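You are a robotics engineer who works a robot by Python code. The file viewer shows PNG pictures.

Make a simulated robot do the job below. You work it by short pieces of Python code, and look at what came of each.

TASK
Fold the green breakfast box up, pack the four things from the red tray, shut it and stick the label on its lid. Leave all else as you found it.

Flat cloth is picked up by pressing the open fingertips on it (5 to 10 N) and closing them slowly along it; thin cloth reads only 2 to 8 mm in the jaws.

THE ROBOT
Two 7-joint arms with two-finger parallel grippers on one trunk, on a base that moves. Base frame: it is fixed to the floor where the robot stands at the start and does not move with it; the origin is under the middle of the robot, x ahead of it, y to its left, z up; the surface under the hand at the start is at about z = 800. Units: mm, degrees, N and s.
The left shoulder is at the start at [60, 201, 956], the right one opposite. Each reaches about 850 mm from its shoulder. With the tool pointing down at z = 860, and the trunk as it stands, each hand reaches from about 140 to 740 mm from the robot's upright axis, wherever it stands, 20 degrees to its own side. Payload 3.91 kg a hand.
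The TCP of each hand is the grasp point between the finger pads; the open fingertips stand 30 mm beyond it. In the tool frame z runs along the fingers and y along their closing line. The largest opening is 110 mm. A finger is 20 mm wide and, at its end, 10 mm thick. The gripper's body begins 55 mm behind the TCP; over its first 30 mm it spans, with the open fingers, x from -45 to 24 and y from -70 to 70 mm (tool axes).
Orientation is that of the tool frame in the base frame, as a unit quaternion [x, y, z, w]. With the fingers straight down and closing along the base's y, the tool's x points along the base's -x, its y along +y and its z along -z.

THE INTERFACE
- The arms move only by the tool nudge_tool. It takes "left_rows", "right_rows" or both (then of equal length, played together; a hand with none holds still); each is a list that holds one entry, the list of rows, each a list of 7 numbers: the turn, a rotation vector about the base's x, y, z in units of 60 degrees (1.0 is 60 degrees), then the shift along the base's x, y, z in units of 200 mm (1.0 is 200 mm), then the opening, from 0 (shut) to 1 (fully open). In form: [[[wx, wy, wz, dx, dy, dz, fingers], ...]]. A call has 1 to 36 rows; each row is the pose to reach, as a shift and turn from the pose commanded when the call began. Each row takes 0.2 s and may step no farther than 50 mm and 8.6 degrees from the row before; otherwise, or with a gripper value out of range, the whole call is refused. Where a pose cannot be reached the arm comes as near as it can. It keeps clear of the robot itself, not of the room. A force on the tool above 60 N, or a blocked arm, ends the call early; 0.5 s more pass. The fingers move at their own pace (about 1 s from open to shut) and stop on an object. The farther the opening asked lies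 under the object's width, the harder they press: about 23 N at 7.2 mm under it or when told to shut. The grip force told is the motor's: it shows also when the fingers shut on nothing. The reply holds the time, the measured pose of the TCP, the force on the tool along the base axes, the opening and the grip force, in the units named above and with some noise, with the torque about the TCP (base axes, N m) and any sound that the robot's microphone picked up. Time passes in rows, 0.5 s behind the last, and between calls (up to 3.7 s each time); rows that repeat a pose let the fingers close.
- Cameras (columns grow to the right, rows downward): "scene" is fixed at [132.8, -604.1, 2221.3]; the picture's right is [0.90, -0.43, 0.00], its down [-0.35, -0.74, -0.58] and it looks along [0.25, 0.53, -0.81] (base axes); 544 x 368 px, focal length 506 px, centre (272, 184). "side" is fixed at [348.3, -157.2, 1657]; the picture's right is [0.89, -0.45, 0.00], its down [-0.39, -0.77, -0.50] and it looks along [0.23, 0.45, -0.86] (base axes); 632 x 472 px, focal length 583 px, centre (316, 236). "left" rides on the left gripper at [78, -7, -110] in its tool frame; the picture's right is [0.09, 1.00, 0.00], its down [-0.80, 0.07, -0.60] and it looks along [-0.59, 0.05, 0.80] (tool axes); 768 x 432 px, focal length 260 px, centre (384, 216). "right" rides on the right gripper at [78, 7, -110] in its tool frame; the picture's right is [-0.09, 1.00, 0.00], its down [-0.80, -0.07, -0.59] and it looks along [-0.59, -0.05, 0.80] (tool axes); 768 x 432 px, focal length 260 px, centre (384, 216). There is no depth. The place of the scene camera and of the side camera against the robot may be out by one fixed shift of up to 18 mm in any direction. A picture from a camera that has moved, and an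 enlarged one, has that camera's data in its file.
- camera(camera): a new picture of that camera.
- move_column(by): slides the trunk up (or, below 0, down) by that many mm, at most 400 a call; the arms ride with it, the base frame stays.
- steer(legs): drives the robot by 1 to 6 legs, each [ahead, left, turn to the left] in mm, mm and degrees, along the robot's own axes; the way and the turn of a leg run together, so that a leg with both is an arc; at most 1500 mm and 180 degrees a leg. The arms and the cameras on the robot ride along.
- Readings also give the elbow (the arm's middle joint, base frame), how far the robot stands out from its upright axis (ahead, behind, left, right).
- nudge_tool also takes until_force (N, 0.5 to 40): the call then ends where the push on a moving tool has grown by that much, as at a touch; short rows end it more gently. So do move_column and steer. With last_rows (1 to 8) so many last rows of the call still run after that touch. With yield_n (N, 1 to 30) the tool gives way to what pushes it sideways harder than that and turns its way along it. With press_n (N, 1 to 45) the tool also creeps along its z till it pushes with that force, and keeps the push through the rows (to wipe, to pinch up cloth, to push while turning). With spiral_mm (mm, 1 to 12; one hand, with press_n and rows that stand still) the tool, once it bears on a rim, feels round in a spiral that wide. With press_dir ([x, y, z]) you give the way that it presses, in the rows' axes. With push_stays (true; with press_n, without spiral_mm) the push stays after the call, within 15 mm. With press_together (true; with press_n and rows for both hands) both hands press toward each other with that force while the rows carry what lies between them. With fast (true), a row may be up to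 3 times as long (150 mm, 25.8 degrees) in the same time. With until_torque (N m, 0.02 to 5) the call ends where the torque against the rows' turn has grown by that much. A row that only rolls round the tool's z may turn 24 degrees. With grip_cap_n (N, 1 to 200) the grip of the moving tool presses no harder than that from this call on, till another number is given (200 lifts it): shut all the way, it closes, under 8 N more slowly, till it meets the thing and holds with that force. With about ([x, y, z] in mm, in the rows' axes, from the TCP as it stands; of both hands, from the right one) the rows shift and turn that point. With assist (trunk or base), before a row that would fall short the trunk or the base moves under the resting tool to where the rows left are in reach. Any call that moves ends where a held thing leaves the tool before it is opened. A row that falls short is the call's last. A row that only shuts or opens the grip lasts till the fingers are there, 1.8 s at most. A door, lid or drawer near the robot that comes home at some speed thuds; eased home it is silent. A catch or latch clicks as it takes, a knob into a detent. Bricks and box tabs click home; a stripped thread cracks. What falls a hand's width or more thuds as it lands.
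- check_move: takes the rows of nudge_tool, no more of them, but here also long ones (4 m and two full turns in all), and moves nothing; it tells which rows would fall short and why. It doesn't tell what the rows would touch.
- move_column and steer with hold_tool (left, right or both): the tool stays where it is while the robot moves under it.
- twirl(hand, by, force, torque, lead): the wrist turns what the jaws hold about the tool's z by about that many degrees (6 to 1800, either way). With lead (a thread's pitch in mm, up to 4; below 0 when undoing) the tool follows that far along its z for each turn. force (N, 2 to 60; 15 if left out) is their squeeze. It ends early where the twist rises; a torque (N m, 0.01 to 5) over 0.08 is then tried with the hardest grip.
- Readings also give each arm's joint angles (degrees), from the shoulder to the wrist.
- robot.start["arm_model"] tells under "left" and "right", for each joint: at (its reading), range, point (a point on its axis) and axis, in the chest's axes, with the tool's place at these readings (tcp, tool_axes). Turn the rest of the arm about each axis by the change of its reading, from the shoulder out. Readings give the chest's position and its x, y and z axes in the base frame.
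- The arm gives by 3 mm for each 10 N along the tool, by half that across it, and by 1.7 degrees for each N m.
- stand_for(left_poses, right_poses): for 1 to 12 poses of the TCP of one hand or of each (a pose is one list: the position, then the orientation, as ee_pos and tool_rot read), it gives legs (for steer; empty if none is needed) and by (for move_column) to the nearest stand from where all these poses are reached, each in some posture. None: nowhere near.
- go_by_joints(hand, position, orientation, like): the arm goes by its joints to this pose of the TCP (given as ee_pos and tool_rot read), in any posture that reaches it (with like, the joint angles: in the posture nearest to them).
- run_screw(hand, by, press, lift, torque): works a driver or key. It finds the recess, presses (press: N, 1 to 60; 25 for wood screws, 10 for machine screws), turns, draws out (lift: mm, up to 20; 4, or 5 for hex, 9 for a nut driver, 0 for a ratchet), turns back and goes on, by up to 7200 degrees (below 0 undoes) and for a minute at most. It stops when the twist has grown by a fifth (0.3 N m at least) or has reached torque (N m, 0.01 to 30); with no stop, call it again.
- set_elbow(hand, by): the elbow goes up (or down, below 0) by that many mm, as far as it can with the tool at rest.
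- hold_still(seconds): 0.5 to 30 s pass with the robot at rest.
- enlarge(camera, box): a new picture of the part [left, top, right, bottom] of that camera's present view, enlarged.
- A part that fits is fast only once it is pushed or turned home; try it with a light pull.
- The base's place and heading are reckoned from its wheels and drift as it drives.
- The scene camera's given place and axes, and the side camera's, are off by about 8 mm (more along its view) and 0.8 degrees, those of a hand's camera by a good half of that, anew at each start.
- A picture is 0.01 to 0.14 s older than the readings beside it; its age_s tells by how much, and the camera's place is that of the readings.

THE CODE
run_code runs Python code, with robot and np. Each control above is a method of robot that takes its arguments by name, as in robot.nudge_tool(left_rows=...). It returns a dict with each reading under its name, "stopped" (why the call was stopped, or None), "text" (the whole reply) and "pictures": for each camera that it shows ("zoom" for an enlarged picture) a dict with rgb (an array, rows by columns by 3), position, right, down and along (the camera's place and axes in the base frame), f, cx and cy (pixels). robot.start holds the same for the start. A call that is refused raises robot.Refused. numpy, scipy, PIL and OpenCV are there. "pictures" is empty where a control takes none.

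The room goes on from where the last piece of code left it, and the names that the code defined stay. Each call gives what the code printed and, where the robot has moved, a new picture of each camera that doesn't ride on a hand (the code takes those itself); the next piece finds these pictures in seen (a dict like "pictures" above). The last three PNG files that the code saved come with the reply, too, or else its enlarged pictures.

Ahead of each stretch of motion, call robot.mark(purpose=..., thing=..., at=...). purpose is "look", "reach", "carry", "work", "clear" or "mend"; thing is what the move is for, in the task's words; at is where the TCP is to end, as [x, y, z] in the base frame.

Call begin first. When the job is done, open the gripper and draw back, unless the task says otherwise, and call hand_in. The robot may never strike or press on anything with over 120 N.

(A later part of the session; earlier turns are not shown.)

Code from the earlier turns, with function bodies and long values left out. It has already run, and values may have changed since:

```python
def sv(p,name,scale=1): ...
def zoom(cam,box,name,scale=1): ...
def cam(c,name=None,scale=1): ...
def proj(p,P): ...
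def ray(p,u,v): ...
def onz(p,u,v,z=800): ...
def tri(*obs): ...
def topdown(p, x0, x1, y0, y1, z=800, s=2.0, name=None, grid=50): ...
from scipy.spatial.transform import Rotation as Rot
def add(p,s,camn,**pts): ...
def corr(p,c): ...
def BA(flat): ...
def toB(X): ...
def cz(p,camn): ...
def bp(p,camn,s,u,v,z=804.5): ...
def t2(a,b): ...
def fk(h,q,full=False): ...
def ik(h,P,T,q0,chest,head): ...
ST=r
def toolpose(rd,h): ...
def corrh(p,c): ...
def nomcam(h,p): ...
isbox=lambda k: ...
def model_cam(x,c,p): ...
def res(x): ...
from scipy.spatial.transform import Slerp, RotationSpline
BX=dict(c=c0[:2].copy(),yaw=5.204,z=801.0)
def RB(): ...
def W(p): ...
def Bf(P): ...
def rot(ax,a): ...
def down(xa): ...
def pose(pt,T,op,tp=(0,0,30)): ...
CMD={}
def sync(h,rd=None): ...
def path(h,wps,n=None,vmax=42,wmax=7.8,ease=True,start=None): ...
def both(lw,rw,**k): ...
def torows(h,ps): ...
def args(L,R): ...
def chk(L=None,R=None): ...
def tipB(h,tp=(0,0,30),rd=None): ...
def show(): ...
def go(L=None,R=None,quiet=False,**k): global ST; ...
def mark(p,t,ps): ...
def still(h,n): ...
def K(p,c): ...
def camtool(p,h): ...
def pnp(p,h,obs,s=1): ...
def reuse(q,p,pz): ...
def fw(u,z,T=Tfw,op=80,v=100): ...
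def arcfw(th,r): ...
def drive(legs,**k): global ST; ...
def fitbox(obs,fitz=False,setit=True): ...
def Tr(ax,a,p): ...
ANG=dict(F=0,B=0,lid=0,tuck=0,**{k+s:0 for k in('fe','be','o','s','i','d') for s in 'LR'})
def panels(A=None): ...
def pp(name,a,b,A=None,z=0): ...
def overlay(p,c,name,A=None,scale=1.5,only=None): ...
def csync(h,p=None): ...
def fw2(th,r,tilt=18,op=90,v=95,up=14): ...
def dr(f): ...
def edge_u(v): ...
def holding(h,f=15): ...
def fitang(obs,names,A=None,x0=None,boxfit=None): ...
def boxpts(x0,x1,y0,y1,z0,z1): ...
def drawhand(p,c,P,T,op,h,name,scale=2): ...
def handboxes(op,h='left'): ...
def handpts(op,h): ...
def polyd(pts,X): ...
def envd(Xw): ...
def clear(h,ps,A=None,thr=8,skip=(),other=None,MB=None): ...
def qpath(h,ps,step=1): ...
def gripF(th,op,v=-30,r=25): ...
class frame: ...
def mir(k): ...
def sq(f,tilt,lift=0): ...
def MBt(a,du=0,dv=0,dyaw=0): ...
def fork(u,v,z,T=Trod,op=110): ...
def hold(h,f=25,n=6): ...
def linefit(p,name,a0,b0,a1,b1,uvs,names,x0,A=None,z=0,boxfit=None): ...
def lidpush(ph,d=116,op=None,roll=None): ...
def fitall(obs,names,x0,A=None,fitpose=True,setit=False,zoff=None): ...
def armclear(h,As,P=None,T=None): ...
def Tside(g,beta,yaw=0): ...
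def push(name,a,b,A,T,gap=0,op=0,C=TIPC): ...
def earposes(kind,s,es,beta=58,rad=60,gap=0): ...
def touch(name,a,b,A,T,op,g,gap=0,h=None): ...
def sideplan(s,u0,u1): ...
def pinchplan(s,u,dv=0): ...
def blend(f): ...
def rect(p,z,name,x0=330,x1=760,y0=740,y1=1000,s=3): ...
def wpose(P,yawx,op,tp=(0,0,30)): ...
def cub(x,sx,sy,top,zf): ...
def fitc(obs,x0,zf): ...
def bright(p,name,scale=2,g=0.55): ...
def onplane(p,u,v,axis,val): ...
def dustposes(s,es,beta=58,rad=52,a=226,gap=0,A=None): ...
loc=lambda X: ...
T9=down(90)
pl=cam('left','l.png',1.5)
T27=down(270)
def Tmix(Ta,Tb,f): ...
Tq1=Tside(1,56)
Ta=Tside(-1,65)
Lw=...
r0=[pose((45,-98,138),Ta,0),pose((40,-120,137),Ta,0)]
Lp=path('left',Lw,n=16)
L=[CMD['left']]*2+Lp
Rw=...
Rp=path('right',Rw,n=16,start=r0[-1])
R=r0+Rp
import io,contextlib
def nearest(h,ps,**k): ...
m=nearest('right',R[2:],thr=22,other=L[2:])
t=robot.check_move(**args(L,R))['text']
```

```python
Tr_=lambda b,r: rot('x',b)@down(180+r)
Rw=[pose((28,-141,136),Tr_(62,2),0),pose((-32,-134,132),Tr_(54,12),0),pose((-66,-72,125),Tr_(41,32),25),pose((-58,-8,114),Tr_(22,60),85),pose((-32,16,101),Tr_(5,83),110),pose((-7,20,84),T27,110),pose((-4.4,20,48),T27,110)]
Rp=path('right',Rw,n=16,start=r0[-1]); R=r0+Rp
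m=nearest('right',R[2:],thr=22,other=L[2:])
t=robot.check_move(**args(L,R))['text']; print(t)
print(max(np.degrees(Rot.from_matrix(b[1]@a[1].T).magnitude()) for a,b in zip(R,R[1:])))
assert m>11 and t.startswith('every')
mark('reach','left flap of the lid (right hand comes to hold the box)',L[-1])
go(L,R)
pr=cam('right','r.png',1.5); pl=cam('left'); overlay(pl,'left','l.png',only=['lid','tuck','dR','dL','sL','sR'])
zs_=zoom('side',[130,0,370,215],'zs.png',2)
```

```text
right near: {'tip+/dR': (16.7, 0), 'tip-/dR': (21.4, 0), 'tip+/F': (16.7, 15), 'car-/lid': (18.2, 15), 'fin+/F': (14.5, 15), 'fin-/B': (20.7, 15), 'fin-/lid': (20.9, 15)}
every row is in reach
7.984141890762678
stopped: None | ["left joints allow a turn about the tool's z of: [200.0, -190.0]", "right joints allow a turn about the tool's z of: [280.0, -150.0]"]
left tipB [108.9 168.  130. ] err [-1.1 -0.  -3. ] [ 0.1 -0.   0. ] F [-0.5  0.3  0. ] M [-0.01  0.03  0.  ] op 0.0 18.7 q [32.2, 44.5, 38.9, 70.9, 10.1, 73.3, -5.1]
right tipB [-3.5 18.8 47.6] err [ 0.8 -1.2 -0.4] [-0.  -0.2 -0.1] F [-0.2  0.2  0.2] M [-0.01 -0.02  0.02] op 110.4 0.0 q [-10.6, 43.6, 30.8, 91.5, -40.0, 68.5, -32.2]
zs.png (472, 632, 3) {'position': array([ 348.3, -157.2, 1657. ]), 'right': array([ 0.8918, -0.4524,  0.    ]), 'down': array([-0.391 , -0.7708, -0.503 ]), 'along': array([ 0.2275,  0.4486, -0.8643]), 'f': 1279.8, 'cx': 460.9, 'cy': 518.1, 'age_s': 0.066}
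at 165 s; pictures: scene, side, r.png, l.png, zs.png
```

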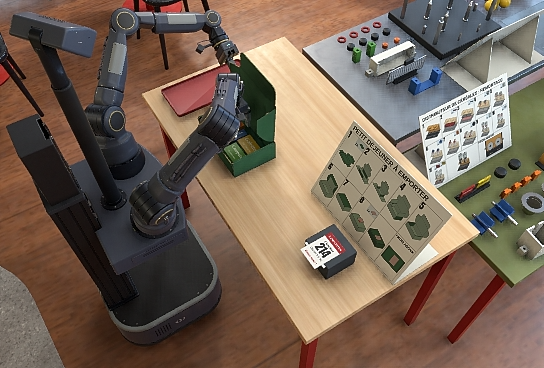

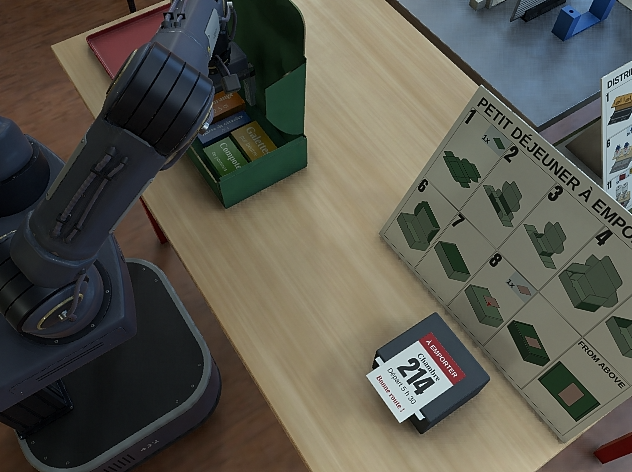

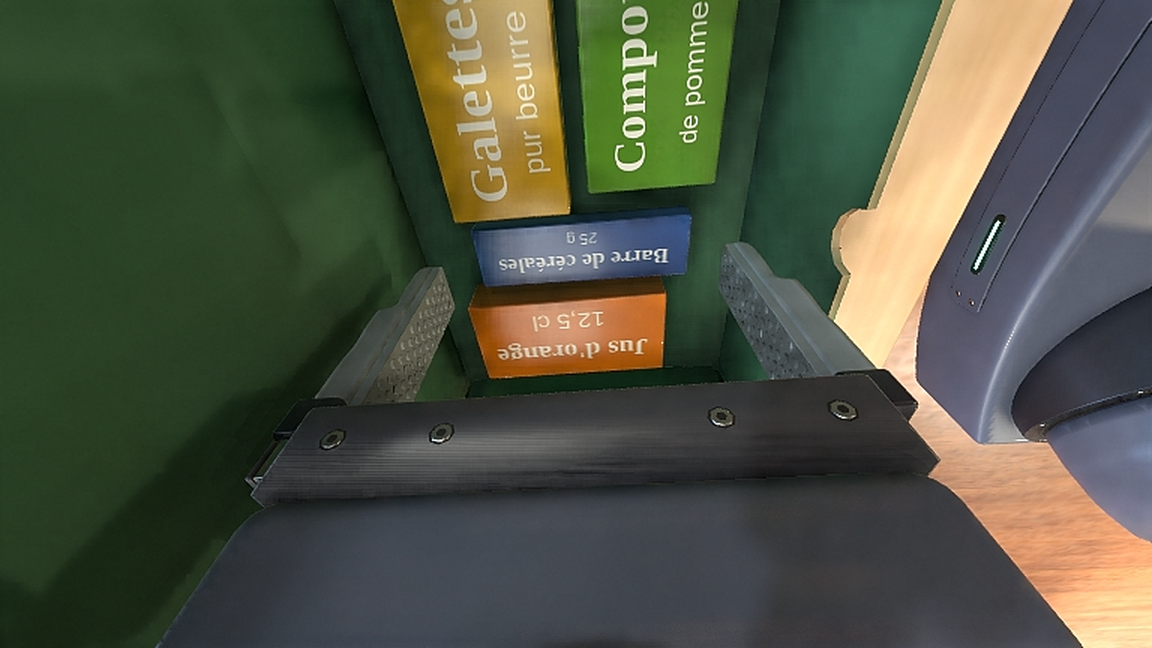

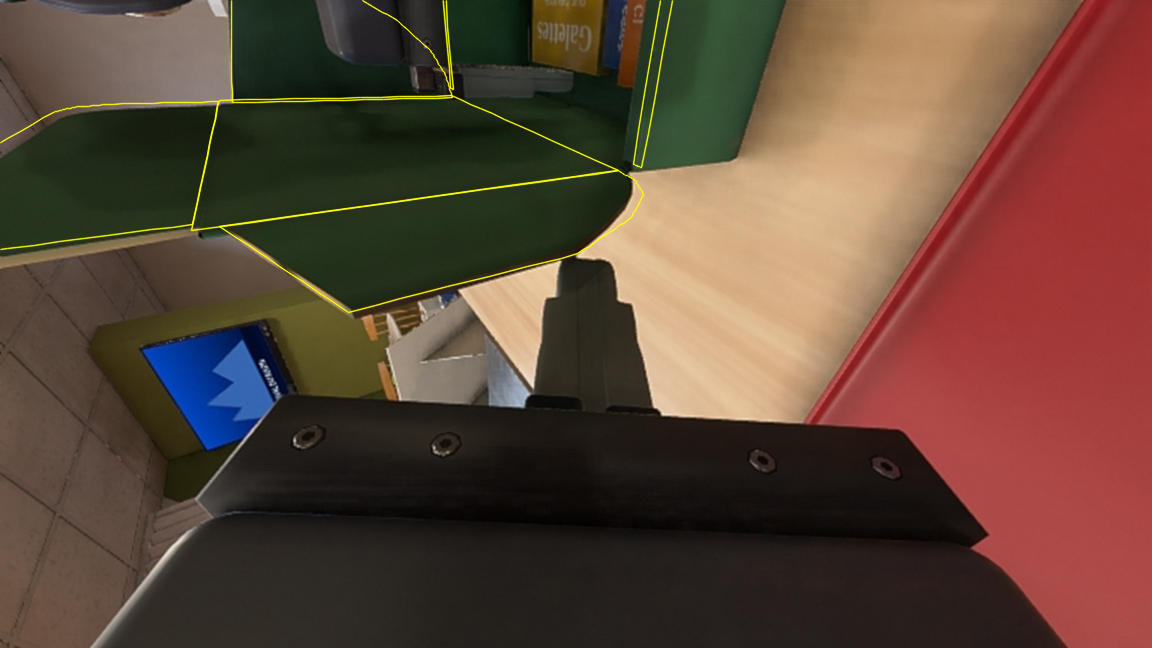

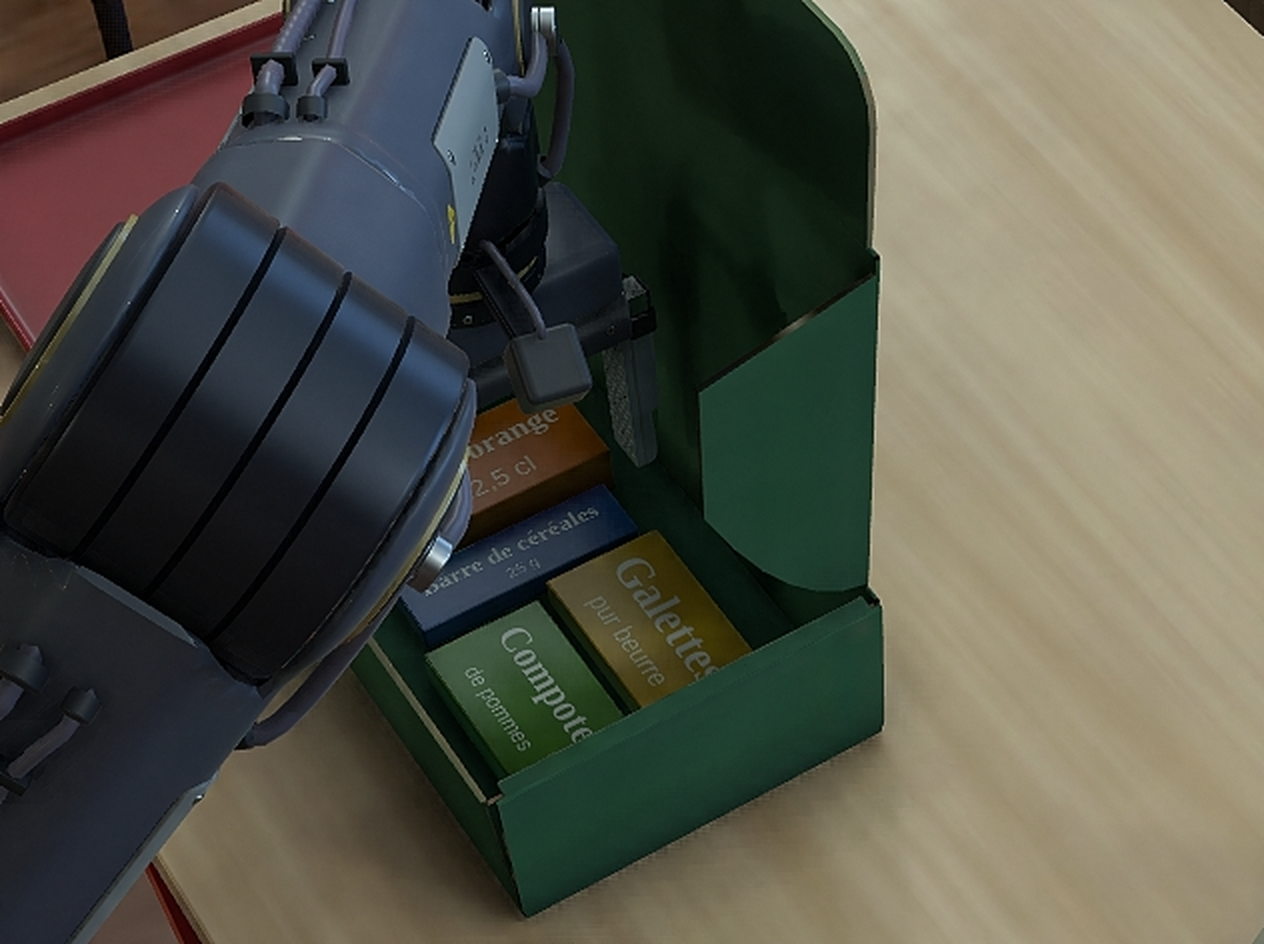

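```python
kr=K(pr,'right'); ks=K(zs_,'side'); kl=K(pl,'left')
ob=[(ks,'lid',326.7,-118,878/2,254/2,-1.3),(ks,'dR',295,-185.5,700/2,389/2,-1.3),(ks,'dR',234,-185.5,704/2,517/2,-1.3),(kl,'dL',295,185.5,350/1.5,315/1.5,-1.3),(kl,'lid',326.7,118,200/1.5,234/1.5,-1.3),
 (ks,'base',-85,-129.3,526/2,917/2,-2.6),(ks,'base',85,-129.3,884/2,729/2,-2.6),(kl,'base',85,129.3,739/1.5,157/1.5,-2.6)]
x=fitall(ob,['lid','dR','B'],[0,90,88],None,True)
x=fitall(ob,['lid','dR'],[0,90],{'B':88},True)
for nm,pts,z_ in[('bar',[(473,231),(692,214),(687,275),(484,286)],12.5),('gal',[(454,222),(571,213)],13.5),('comp',[(588,193),(716,184)],18.5)]:
    print(nm,[Bf(onz(kr,u/1.5,v/1.5,BX['z']-1.7+z_)).round(1) for u,v in pts])
P_,T_=camtool(pr,'right'); print(Bf(P_+T_@[0,0,30]).round(1),[Bf(onz(kr,u/1.5,v/1.5,P_[2]-30)).round(1) for u,v in[(441,267),(725,244)]],Bf(CMD['right'][0]))
```

```text
pose [511.4 550.    7.6] {'lid': -1.0, 'dR': 95.6, 'B': 88.4} res [-0.7, 1.8, -0.3, 0.5, 0.8, -0.9, 8.3, -3.4, 3.4, -0.6, 0.7, 2.1, -0.3, 0.7, 4.0, 3.1]
pose [511.3 550.    7.6] {'lid': -0.4, 'dR': 95.8} res [-0.7, 1.8, -0.3, 0.5, 1.0, -1.0, 8.4, -3.3, 3.3, -0.7, 0.7, 2.1, -0.3, 0.8, 4.0, 3.0]
bar [array([49.4, 12. , 10.8]), array([-53.3,  12.2,  10.8]), array([-53.6,  44.3,  10.8]), array([51. , 42.2, 10.8])]
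gal [array([56.8,  6.5, 11.8]), array([ 2.2,  6.8, 11.8])]
comp [array([-6.2, -3.3, 16.8]), array([-60.6,  -2.6,  16.8])]
[-1.6 20.5 48.4] [array([53.7, 10.8, 48.4]), array([-56.7,  10.1,  48.4])] [-4.4 20.  78. ]
at 165 s; pictures: none, as the robot has not moved
```

```python
ANG.update(B=88,lid=-0.5,dR=95)
P,T,o=CMD['right']; sh=RB()@[0,1.0,0]
R=[(P+sh+[0,0,-d],T,110) for d in(18,33,42,47.5,51)]
mark('work','green breakfast box: hold it down',R[-1])
go(None,R,quiet=True); print(ST['right_wrist_force'],tipB('right').round(1))
assert ST['right_wrist_force'][2]<20
hold('right',25,3)
csync('left',pl)
Lw=[pose(p,Tside(1,b),0) for p,b in[((100,166,130),56),((85,165,127),56),((61,157,128),56),((45,140,129),56),((40,116,131),56),((41,101,133),57),((44,91,135),61)]]
L=path('left',Lw,n=12)
clear('left',L,{'B':90},thr=20,skip=('dL',),other=[CMD['right']])
holding('right')
mark('work','left flap of the lid: fold it in',L[-1])
go(L+[L[-1]]*2)
pl=cam('left'); bright(pl,'l.png',2); pr=cam('right','r.png',1.5)
zs_=zoom('scene',[170,30,310,190],'zs.png',2)
```

```text
[0.8, -0.6, 6.2] [-4.8 22.   0.1]
stopped: None | ['left_mean force: [0.25, -0.09, -0.25]', 'right_mean force: [-0.47, -3.13, 20.33]', 'right_still pressing with: 25', "right joints allow a turn about the tool's z of: [280.0, -160.0]"]
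left tipB [108.4 167.6 129.8] err [-1.7 -0.4 -3.2] [ 0.1 -0.   0. ] F [-0.2  0.   0.3] M [-0.   -0.01  0.05] op 0.0 17.8 q [32.2, 44.7, 38.8, 70.7, 10.0, 73.3, -5.1]
right tipB [-4.8 22.  -0.1] err [0. 0. 0.] [0. 0. 0.] F [-0.9 -4.7 27.9] M [-0.11  0.29  0.03] op 110.3 0.1 q [-10.5, 48.1, 27.9, 93.8, -43.2, 62.1, -30.2]
left near: {'tip-/OTHER': (5.6, 11), 'tip+/OTHER': (7.2, 11)}
stopped: None | ['left_mean force: [-0.84, 5.26, -0.12]', 'right_mean force: [-1.1, -4.36, 23.69]', 'right_still pressing with: 25', "left joints allow a turn about the tool's z of: [220.0, -200.0]"]
left tipB [ 43.   94.5 136. ] err [-1.1  3.4  1.3] [ 0.5 -0.   0.2] F [-0.   6.4 -0.2] M [0.04 0.01 0.05] op 0.0 17.8 q [35.1, 37.7, 43.8, 92.2, 18.3, 58.5, -7.9]
right tipB [-4.8 22.1 -0.1] err [-0.5  1.1  7.9] [-0.1 -0.1 -0. ] F [-2.2 -3.7 24.2] M [-0.13  0.21  0.04] op 110.3 0.0 q [-10.5, 48.0, 27.9, 93.8, -43.2, 62.1, -30.2]
zs.png (368, 544, 3) {'position': array([ 132.8, -604.1, 2221.3]), 'right': array([ 0.9044, -0.4267,  0.    ]), 'down': array([-0.3473, -0.7362, -0.5808]), 'along': array([ 0.2478,  0.5253, -0.8141]), 'f': 1162.7, 'cx': 345.6, 'cy': 354.2, 'age_s': 0.098}
at 170 s; pictures: scene, side, l.png, r.png, zs.png
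```

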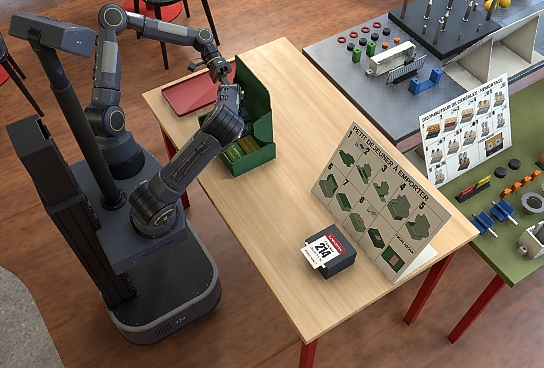

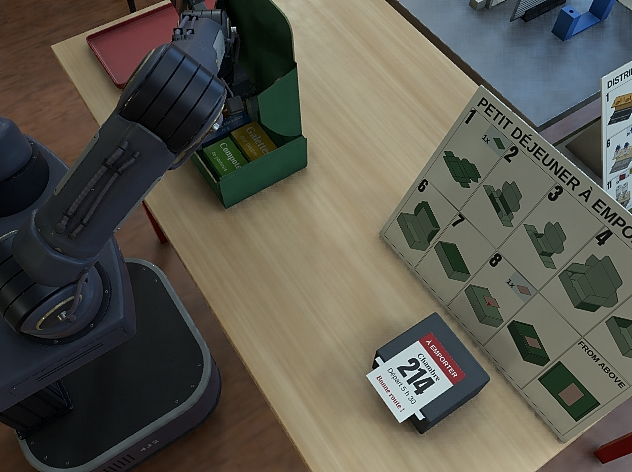

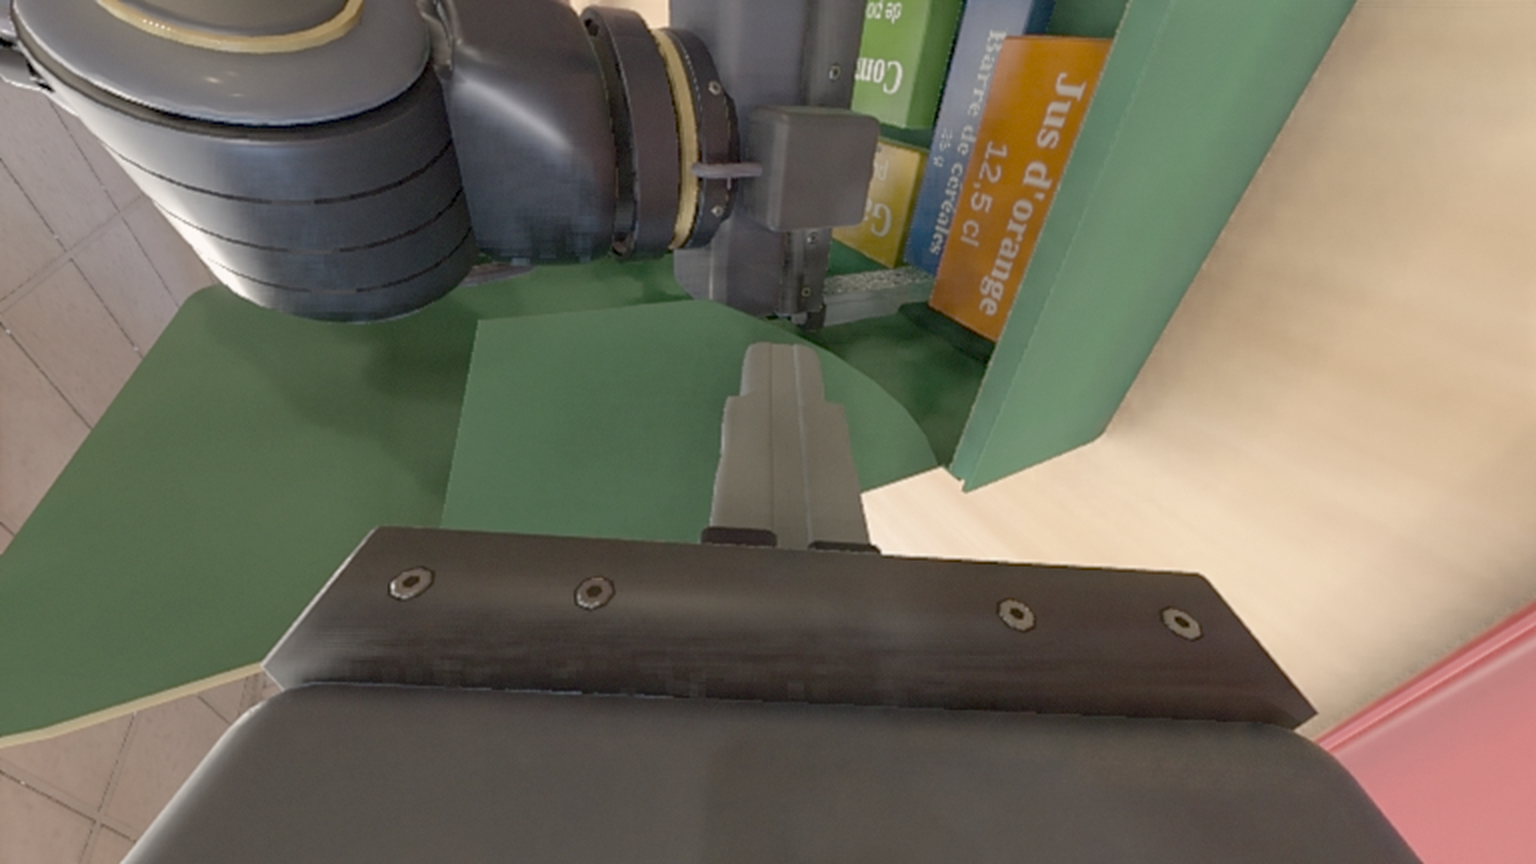

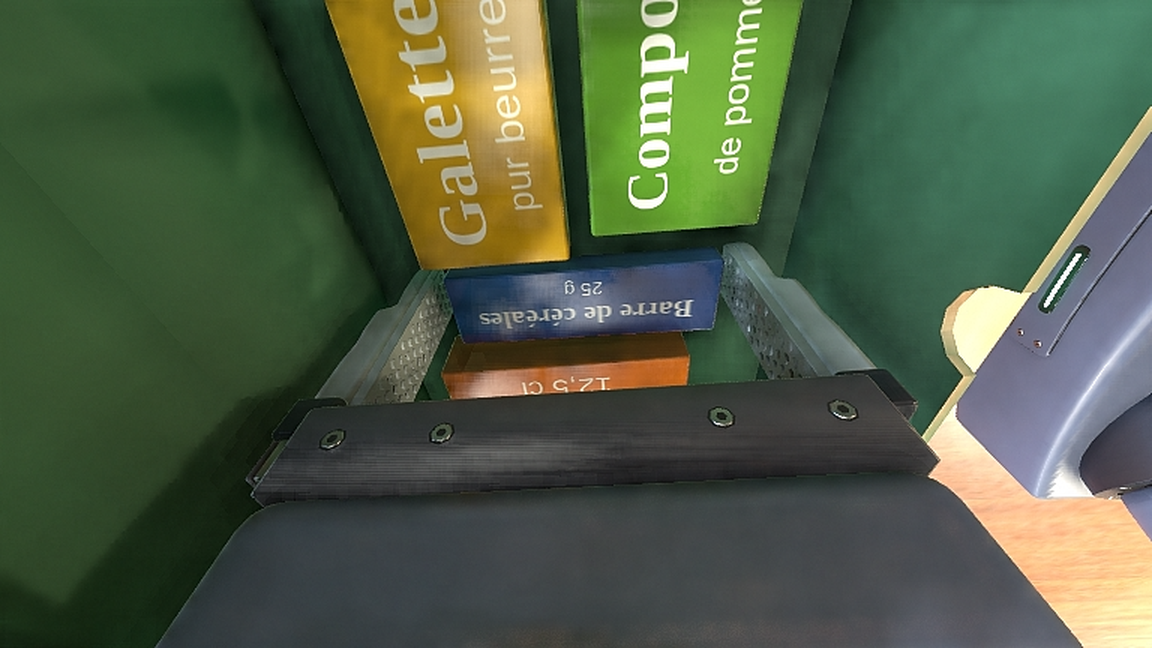

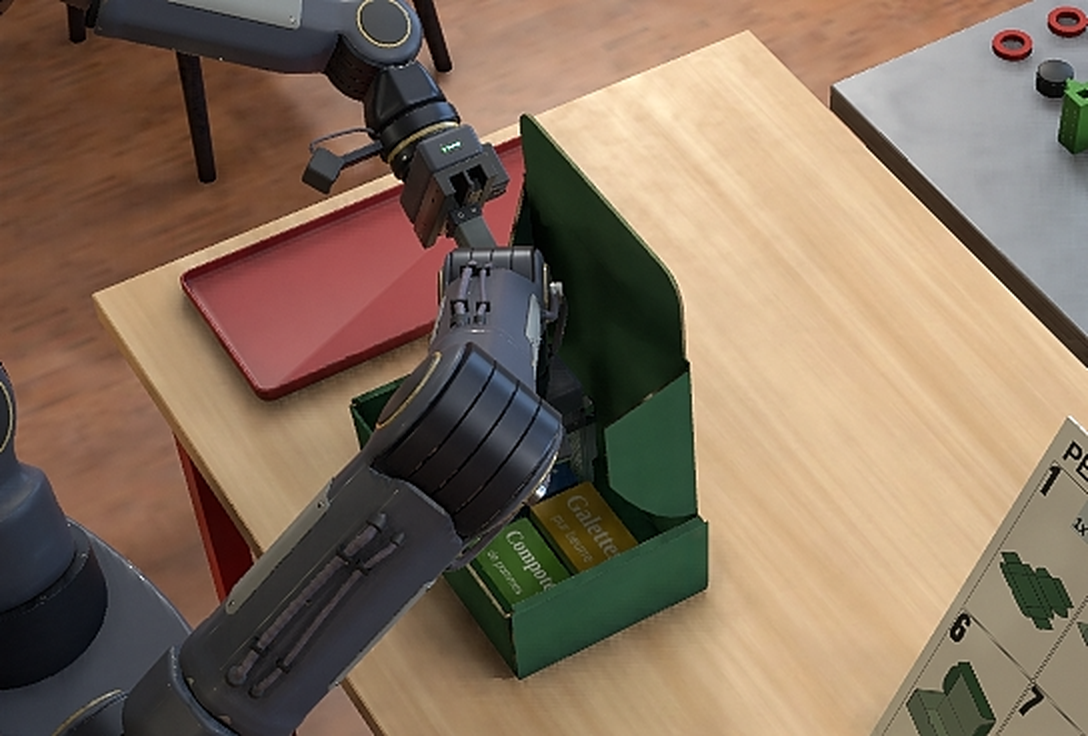

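```python
kl=K(pl,'left'); kc=K(zs_,'scene')
ob=[(kl,'dL',295,185.5,478/2,320/2,-2.6),(kl,'dL',234,185.5,709/2,299/2,-2.6),(kc,'lid',326.7,-118,690/2,361/2,-1.3),(kc,'dR',295,-185.5,605/2,428/2,-1.3),(kl,'lid',164.3,118,940/2,467/2,-2.6)]
x=fitall(ob,['lid','dL','B'],[3,130,90],None,False)
x=fitall(ob,['lid','dL'],[3,130],{'B':90},False)
ANG.update(B=89,lid=0,dL=88,dR=95)
def tuckpose(psi,lean=0,gam=35,r=42,b=84,op=0,dn=0,B=89):
    "left hand pinches the tuck flap at its left end; gam: the tool leans from the crease's axis toward the flap's tip"
    M=panels({'lid':lean,'tuck':psi,'B':B})['tuck'][0]; ex,ey,ez=M[:3,0],M[:3,1],M[:3,2]
    g=np.radians(gam); zt=-np.cos(g)*ey-np.sin(g)*ex; xt=np.cos(g)*ex-np.sin(g)*ey; T=np.array([xt,np.cross(zt,xt),zt]).T
    X=(M@np.array([326.7+r,b,-1.3,1]))[:3]-[0,0,dn]
    return pose(X,T,op)
for gam in(0,20,35,50):
    PS=list(range(0,106,15)); ps=[tuckpose(p,0,gam) for p in PS]
    print('gam',gam); clear('left',ps,[{'tuck':p} for p in PS],thr=20,skip=('tuck',)); qpath('left',ps,2)
```

```text
pose [511.5 550.5   7. ] {'lid': -3.8, 'dL': 134.4, 'B': 93.8} res [3.3, 2.5, 3.4, -0.5, -0.5, 1.5, -0.6, -0.3, 4.6, -0.9]
pose [511.5 550.5   7. ] {'lid': 1.8, 'dL': 132.6} res [7.0, 3.0, 6.7, 3.0, -0.3, 1.4, 0.2, 0.4, 2.2, 4.9]
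gam 0
left near: {'tip+/dL': (8.7, 7), 'fin+/dL': (0.4, 7), 'tip-/dL': (12.7, 7), 'fin-/dL': (9.3, 7)}
([33.0, 40.0, 44.0, 80.0, 46.0, 71.0, 62.0], np.float64(0.0))
([39.0, 41.0, 51.0, 86.0, 44.0, 68.0, 31.0], np.float64(0.0))
([44.0, 44.0, 57.0, 90.0, 39.0, 64.0, 1.0], np.float64(0.0))
([47.0, 50.0, 63.0, 91.0, 32.0, 61.0, -27.0], np.float64(0.0))
gam 20
left near: {'fin+/dL': (0.0, 7), 'tip+/dL': (7.1, 7), 'tip-/dL': (12.3, 7), 'fin-/dL': (10.4, 7)}
([25.0, 30.0, 36.0, 79.0, 35.0, 68.0, 74.0], np.float64(0.0))
([37.0, 24.0, 45.0, 95.0, 45.0, 55.0, 35.0], np.float64(0.0))
([50.0, 28.0, 57.0, 106.0, 57.0, 45.0, -10.0], np.float64(0.0))
([57.0, 44.0, 66.0, 109.0, 58.0, 40.0, -51.0], np.float64(0.0))
gam 35
left near: {'tip+/dL': (8.0, 7), 'fin+/dL': (0.0, 7), 'tip-/dL': (13.4, 7), 'fin-/dL': (11.4, 7), 'car+/dL': (18.2, 7)}
([15.0, 25.0, 29.0, 76.0, 23.0, 68.0, 85.0], np.float64(0.0))
([28.0, 13.0, 37.0, 99.0, 42.0, 45.0, 43.0], np.float64(0.0))
([40.0, 13.0, 43.0, 116.0, 82.0, 38.0, -24.0], np.float64(0.0))
([41.0, 27.0, 41.0, 122.0, 102.0, 51.0, -82.0], np.float64(0.0))
gam 50
left near: {'tip+/dL': (10.8, 7), 'fin+/dL': (0.0, 7), 'tip-/dL': (15.6, 7), 'fin-/dL': (12.6, 7), 'car+/dL': (18.4, 7)}
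([3.0, 23.0, 22.0, 73.0, 9.0, 70.0, 97.0], np.float64(0.0))
([12.0, 7.0, 26.0, 102.0, 24.0, 35.0, 65.0], np.float64(0.0))
([16.0, 4.0, 25.0, 124.0, 111.0, 25.0, -42.0], np.float64(0.0))
([16.0, 22.0, 17.0, 132.0, 133.0, 63.0, -99.0], np.float64(0.0))
at 170 s; pictures: none, as the robot has not moved
```

```python
ANG.update(B=88.5,lid=0,dL=89,dR=95)
def tk(psi,lean=0,r=46,b=96,op=0,dn=0,gam=0): return tuckpose(psi,lean,gam,r,b,op,dn,B=88.5)
Tb_=Tside(1,61); Tp=RB().T@tk(0)[1]
l0=[pose((43,108,135),Tb_,0),pose((40,130,136),Tb_,0)]
Lw=[pose((44,150,150),Tmix(Tb_,Tp,.1),0),pose((66,160,220),Tmix(Tb_,Tp,.5),25),tk(0,b=150,r=38,op=44)[:1]+(RB()@Tmix(Tb_,Tp,.9),44),tk(0,b=128,op=44),tk(0,op=44)]
Rw=[pose((-4.8,21,25),T27,110),pose((-5,20,70),T27,110),pose((-12,12,170),T27,40),pose((-12,5,270),T27,0),pose((25,0,332),T27,0),pose((90,0,338),T27,0),pose((124,0,305),T27,0),pose((126,0,256),T27,0)]
Lp=path('left',Lw,n=15,start=l0[-1]); Rp=path('right',Rw,n=15)
L=l0+Lp; R=[CMD['right']]*2+Rp
for ps in(L,R):
    print(max(np.degrees(Rot.from_matrix(b[1]@a[1].T).magnitude()) for a,b in zip(ps,ps[1:])),max(np.linalg.norm(b[0]-a[0]) for a,b in zip(ps,ps[1:])))
nearest('left',L[2:],thr=22,other=R[2:]); nearest('right',R[3:],thr=22,other=L[3:])
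print(robot.check_move(**args(L,R))['text'])
qpath('left',L,4); qpath('right',R,4)
for a,b in zip(L,R): print(Bf(a[0]+a[1]@[0,0,30]).round(0),round(a[2]),Bf(b[0]+b[1]@[0,0,30]).round(0),round(b[2]))
```

```text
7.288584932323384 22.226110770892852
4.767339587468582e-15 40.9622720870646
left near: {'tip+/dL': (20.8, 0), 'tip-/dL': (16.1, 0), 'tip+/tuck': (20.7, 14), 'tip-/tuck': (20.7, 14)}
right near: {'tip+/F': (16.6, 0), 'fin+/F': (14.4, 0), 'fin-/B': (20.7, 0), 'fin-/lid': (20.7, 0), 'car-/lid': (17.8, 0), 'tip+/tuck': (20.6, 11), 'fin+/tuck': (18.2, 12), 'car+/tuck': (18.1, 13)}
right hand would fall short: row 13, 14, 15, 16 (row 13: joint 6 at its end (1 is at the shoulder); short by 19.0 mm and 0.0 degrees; another posture of the arm reaches the last pose; with assist the robot looks for a place from which the rows are in reach)
([39.0, 38.0, 42.0, 85.0, 21.0, 72.0, -1.0], np.float64(0.0))
([36.0, 40.0, 38.0, 74.0, 29.0, 84.0, 28.0], np.float64(0.0))
([33.0, 41.0, 36.0, 69.0, 39.0, 87.0, 57.0], np.float64(0.0))
([30.0, 39.0, 35.0, 74.0, 50.0, 79.0, 78.0], np.float64(0.0))
([-11.0, 44.0, 31.0, 90.0, -39.0, 70.0, -33.0], np.float64(0.0))
([-14.0, 35.0, 35.0, 78.0, -33.0, 89.0, -38.0], np.float64(0.0))
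([-45.0, 41.0, -22.0, 37.0, -4.0, 113.0, -65.0], np.float64(0.2))
([-33.0, 58.0, -23.0, 17.0, 0.0, 113.0, -70.0], np.float64(11.7))
[ 43. 108. 135.] 0 [-4. 21. -8.] 110
[ 40. 130. 136.] 0 [-4. 21. -8.] 110
[ 42. 141. 142.] 0 [-5. 21. 15.] 110
[ 45. 151. 154.] 0 [-5. 21. 54.] 110
[ 48. 155. 166.] 3 [-6. 19. 89.] 105
[ 52. 158. 180.] 8 [ -9.  17. 121.] 81
[ 57. 160. 194.] 14 [-11.  13. 153.] 52
[ 62. 160. 208.] 20 [-12.  11. 188.] 30
[ 66. 160. 221.] 25 [-12.   7. 227.] 11
[ 71. 159. 233.] 30 [-12.   5. 265.] 0
[ 76. 157. 245.] 35 [ -1.   3. 305.] 0
[ 81. 156. 257.] 39 [ 24.   0. 332.] 0
[ 86. 153. 268.] 43 [ 62.  -1. 337.] 0
[ 90. 150. 277.] 44 [ 99.  -0. 335.] 0
[ 91. 138. 286.] 44 [124.   0. 304.] 0
[ 92. 116. 287.] 44 [126.   0. 275.] 0
[ 92.  96. 287.] 44 [126.  -0. 256.] 0
at 170 s; pictures: scene, side
```

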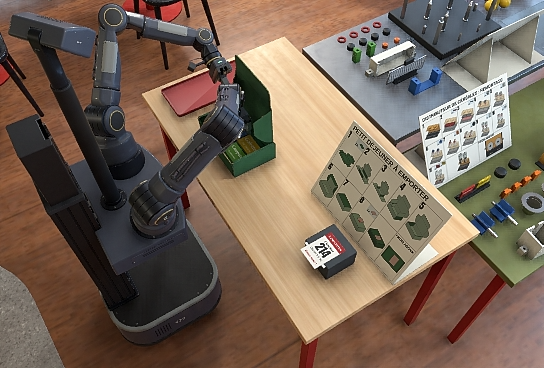

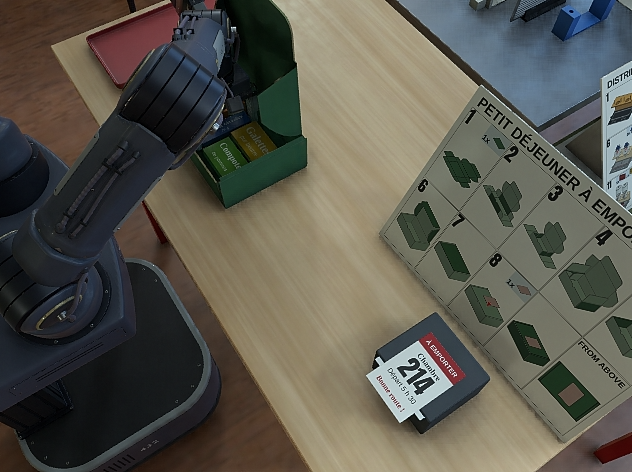

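```python
TB=lambda t: rot('y',-t)@T27
waitR=pose((-35,45,268),TB(10),0)
Rw=[pose((-4.8,21,25),T27,110),pose((-5,21,70),T27,110),pose((-18,30,170),TB(3),40),waitR]
Rp=path('right',Rw,n=11)
Lp=path('left',Lw,n=14,start=l0[-1])
L=l0+Lp; R=[CMD['right']]*2+Rp
for ps in(L,R):
    print(max(np.degrees(Rot.from_matrix(b[1]@a[1].T).magnitude()) for a,b in zip(ps,ps[1:])),max(np.linalg.norm(b[0]-a[0]) for a,b in zip(ps,ps[1:])))
nearest('left',L[2:],thr=22,other=R[2:]); nearest('right',R[3:],thr=22,other=L[3:])
print(robot.check_move(**args(L,R))['text'])
FS=[(0,0),(16,0),(32,0.5),(48,1),(64,2),(79,4),(91,8),(98,17),(99,30),(99,42)]
FL=[tk(p,l) for p,l in FS]; FA=[{'tuck':p,'lid':l} for p,l in FS]
nearest('left',FL,A=FA,thr=25,skip=('tuck',),other=[waitR]); nearest('right',[waitR]*len(FS),A=FA,thr=45)
qpath('left',FL,3)
print(robot.check_move(**args(L+FL,R))['text'])
```

```text
7.855789985422491 22.781950507284172
2.08852577185691 30.331123924660673
left near: {'tip+/dL': (21.6, 0), 'tip-/dL': (16.9, 0), 'tip+/tuck': (20.7, 13), 'tip-/tuck': (20.7, 13)}
right near: {'tip+/F': (15.7, 0), 'fin+/F': (13.5, 0), 'fin-/B': (20.3, 0), 'fin-/lid': (20.7, 0), 'car-/lid': (17.4, 0)}
every row is in reach
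left near: {'fin+/dL': (1.1, 8), 'tip+/dL': (3.7, 8), 'tip-/dL': (13.4, 8), 'fin-/dL': (13.4, 8)}
right near: {'tip-/tuck': (37.3, 5)}
([38.0, 39.0, 48.0, 83.0, 45.0, 71.0, 45.0], np.float64(0.0))
([48.0, 43.0, 59.0, 92.0, 38.0, 65.0, -7.0], np.float64(0.0))
([63.0, 52.0, 72.0, 108.0, 27.0, 54.0, -55.0], np.float64(0.0))
every row is in reach
at 170 s; pictures: scene, side
```

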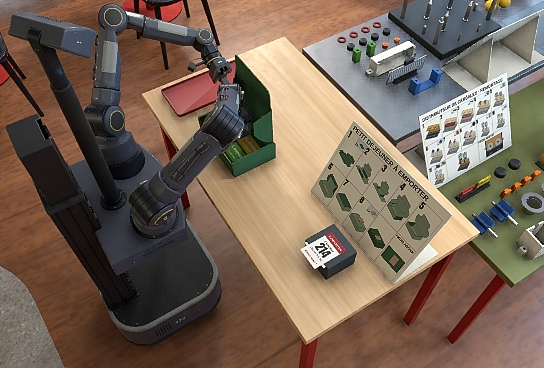

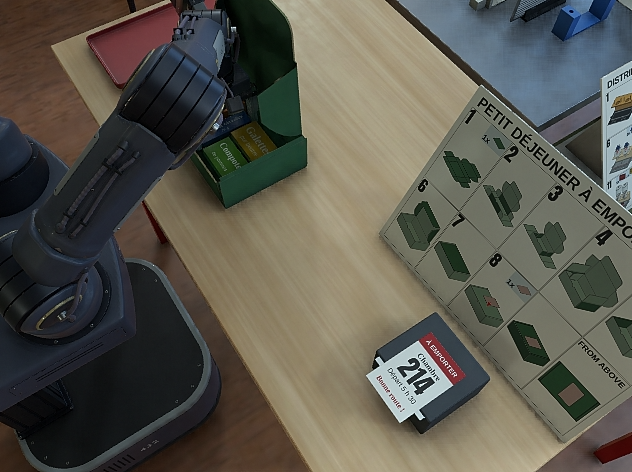

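```python
def tk(psi,lean=0,r=46,b=97,op=0,dn=0,gam=0): return tuckpose(psi,lean,gam,r,b,op,dn,B=88.5)
Lw[-1]=tk(0,op=44); L=l0+path('left',Lw,n=14,start=l0[-1])
mark('reach','tuck flap of the lid',L[-1])
go(L,R)
pl=cam('left'); overlay(pl,'left','l.png',only=['lid','tuck','dR','dL','sL','sR','F'],scale=2)
pr=cam('right'); overlay(pr,'right','r.png',only=['lid','tuck','dR','dL','sL','sR','F'])
zs_=zoom('scene',[170,20,320,190],'zs.png',2)
```

```text
stopped: None | ["left joints allow a turn about the tool's z of: [310.0, -100.0]", "right joints allow a turn about the tool's z of: [220.0, -150.0]"]
left tipB [ 91.1  98.4 288.3] err [-0.5  1.4  1. ] [ 0.1  0.3 -0.1] F [ 0.7  0.  -1.2] M [ 0.04 -0.01  0.03] op 44.1 0.0 q [27.8, 38.6, 34.7, 76.0, 50.8, 77.0, 77.0]
right tipB [-35.5  44.4 265.1] err [-0.3 -0.7 -2.8] [0.1 0.3 0. ] F [-0.3  0.3  0.6] M [-0.03  0.02  0.03] op 0.2 17.3 q [-23.5, 29.9, 36.6, 74.1, -36.3, 93.4, -31.9]
zs.png (368, 544, 3) {'position': array([ 132.8, -604.1, 2221.3]), 'right': array([ 0.9044, -0.4267,  0.    ]), 'down': array([-0.3473, -0.7362, -0.5808]), 'along': array([ 0.2478,  0.5253, -0.8141]), 'f': 1094.3, 'cx': 330.4, 'cy': 355.0, 'age_s': 0.1}
at 175 s; pictures: scene, side, l.png, r.png, zs.png
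```

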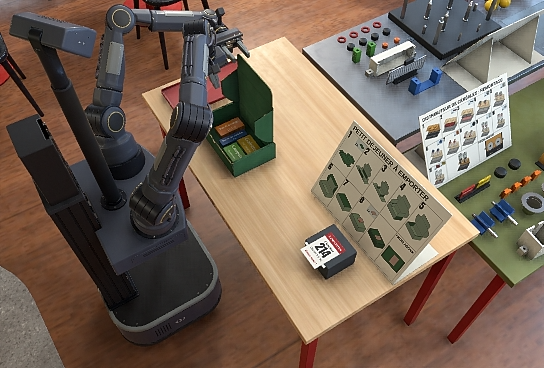

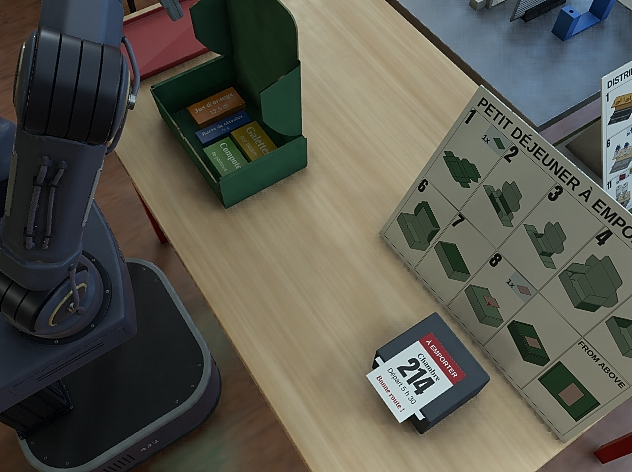

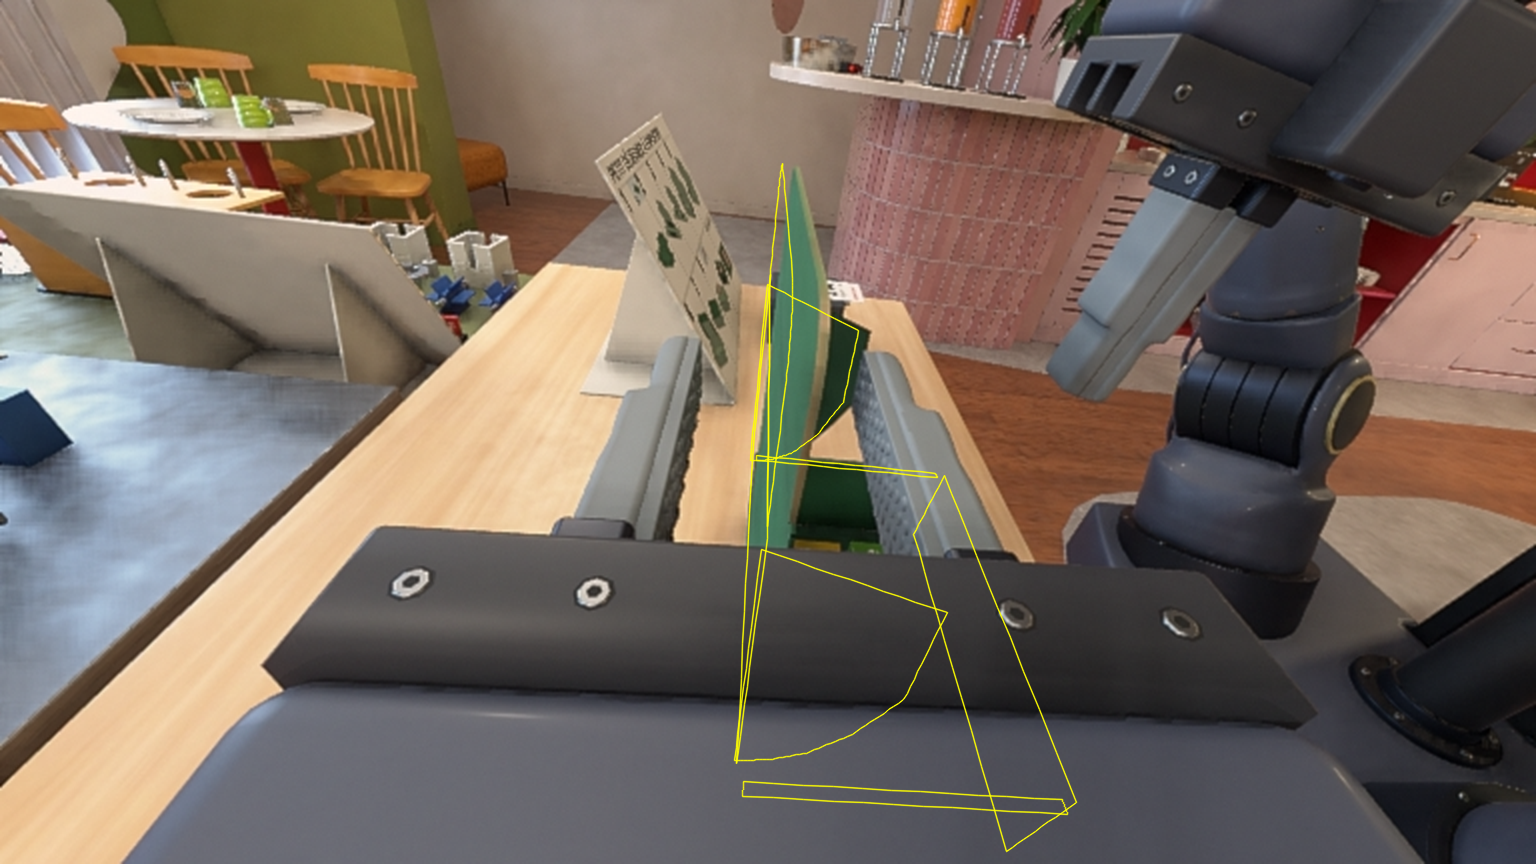

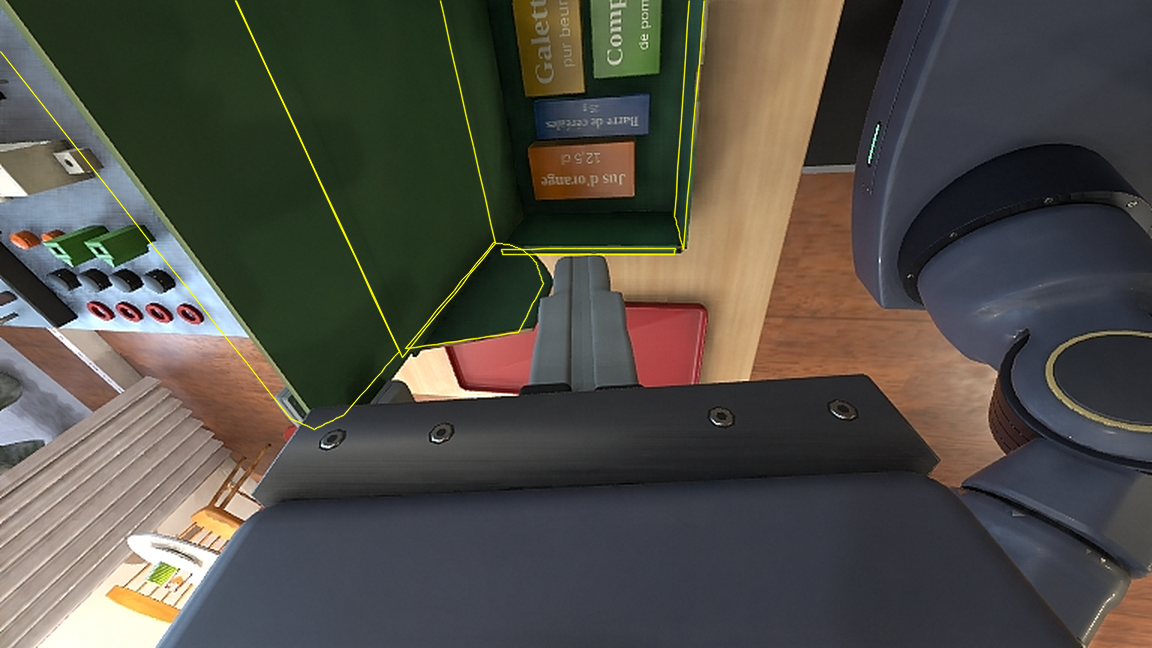

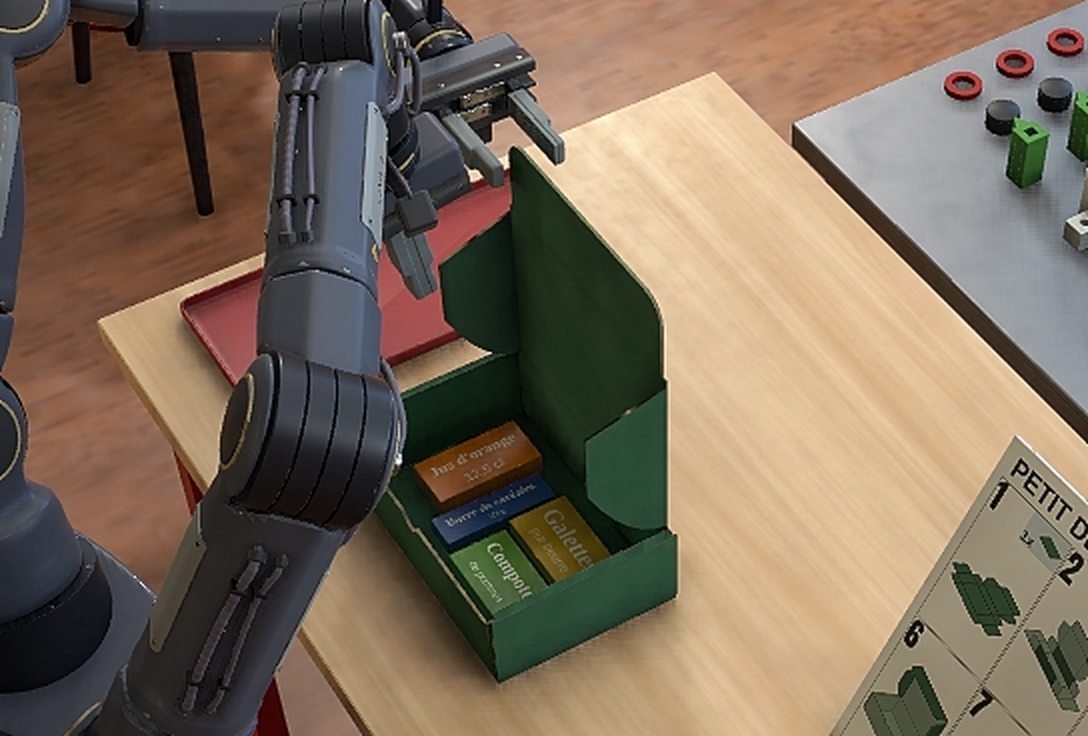

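```python
z1_=zoom('side',[140,0,330,142],'z1.png',2); z2_=zoom('left',[320,60,480,280],'z2.png',2); z3_=zoom('right',[180,120,480,290],'z3.png',2); bright(z1_,'z1.png',2,.7); bright(z3_,'z3.png',2,.7)
```

```text
z1.png (472, 632, 3) {'position': array([ 348.3, -157.2, 1657. ]), 'right': array([ 0.8918, -0.4524,  0.    ]), 'down': array([-0.391 , -0.7708, -0.503 ]), 'along': array([ 0.2275,  0.4486, -0.8643]), 'f': 1937.8, 'cx': 585.2, 'cy': 784.5, 'age_s': 0.07}
z2.png (432, 768, 3) {'position': array([ 582.1,  797.9, 1169.6]), 'right': array([-0.9853, -0.122 ,  0.119 ]), 'down': array([-0.168 ,  0.5799, -0.7971]), 'along': array([ 0.0283, -0.8054, -0.592 ]), 'f': 510.3, 'cx': 352.6, 'cy': 306.3, 'age_s': 0.028}
z3.png (432, 768, 3) {'position': array([ 450.7,  509.8, 1206.3]), 'right': array([-0.985 , -0.03  , -0.1699]), 'down': array([-0.1275,  0.7899,  0.5999]), 'along': array([ 0.1162,  0.6125, -0.7818]), 'f': 660.4, 'cx': 521.2, 'cy': 244.0, 'age_s': 0.019}
at 175 s; pictures: z2.png, z1.png, z3.png
```

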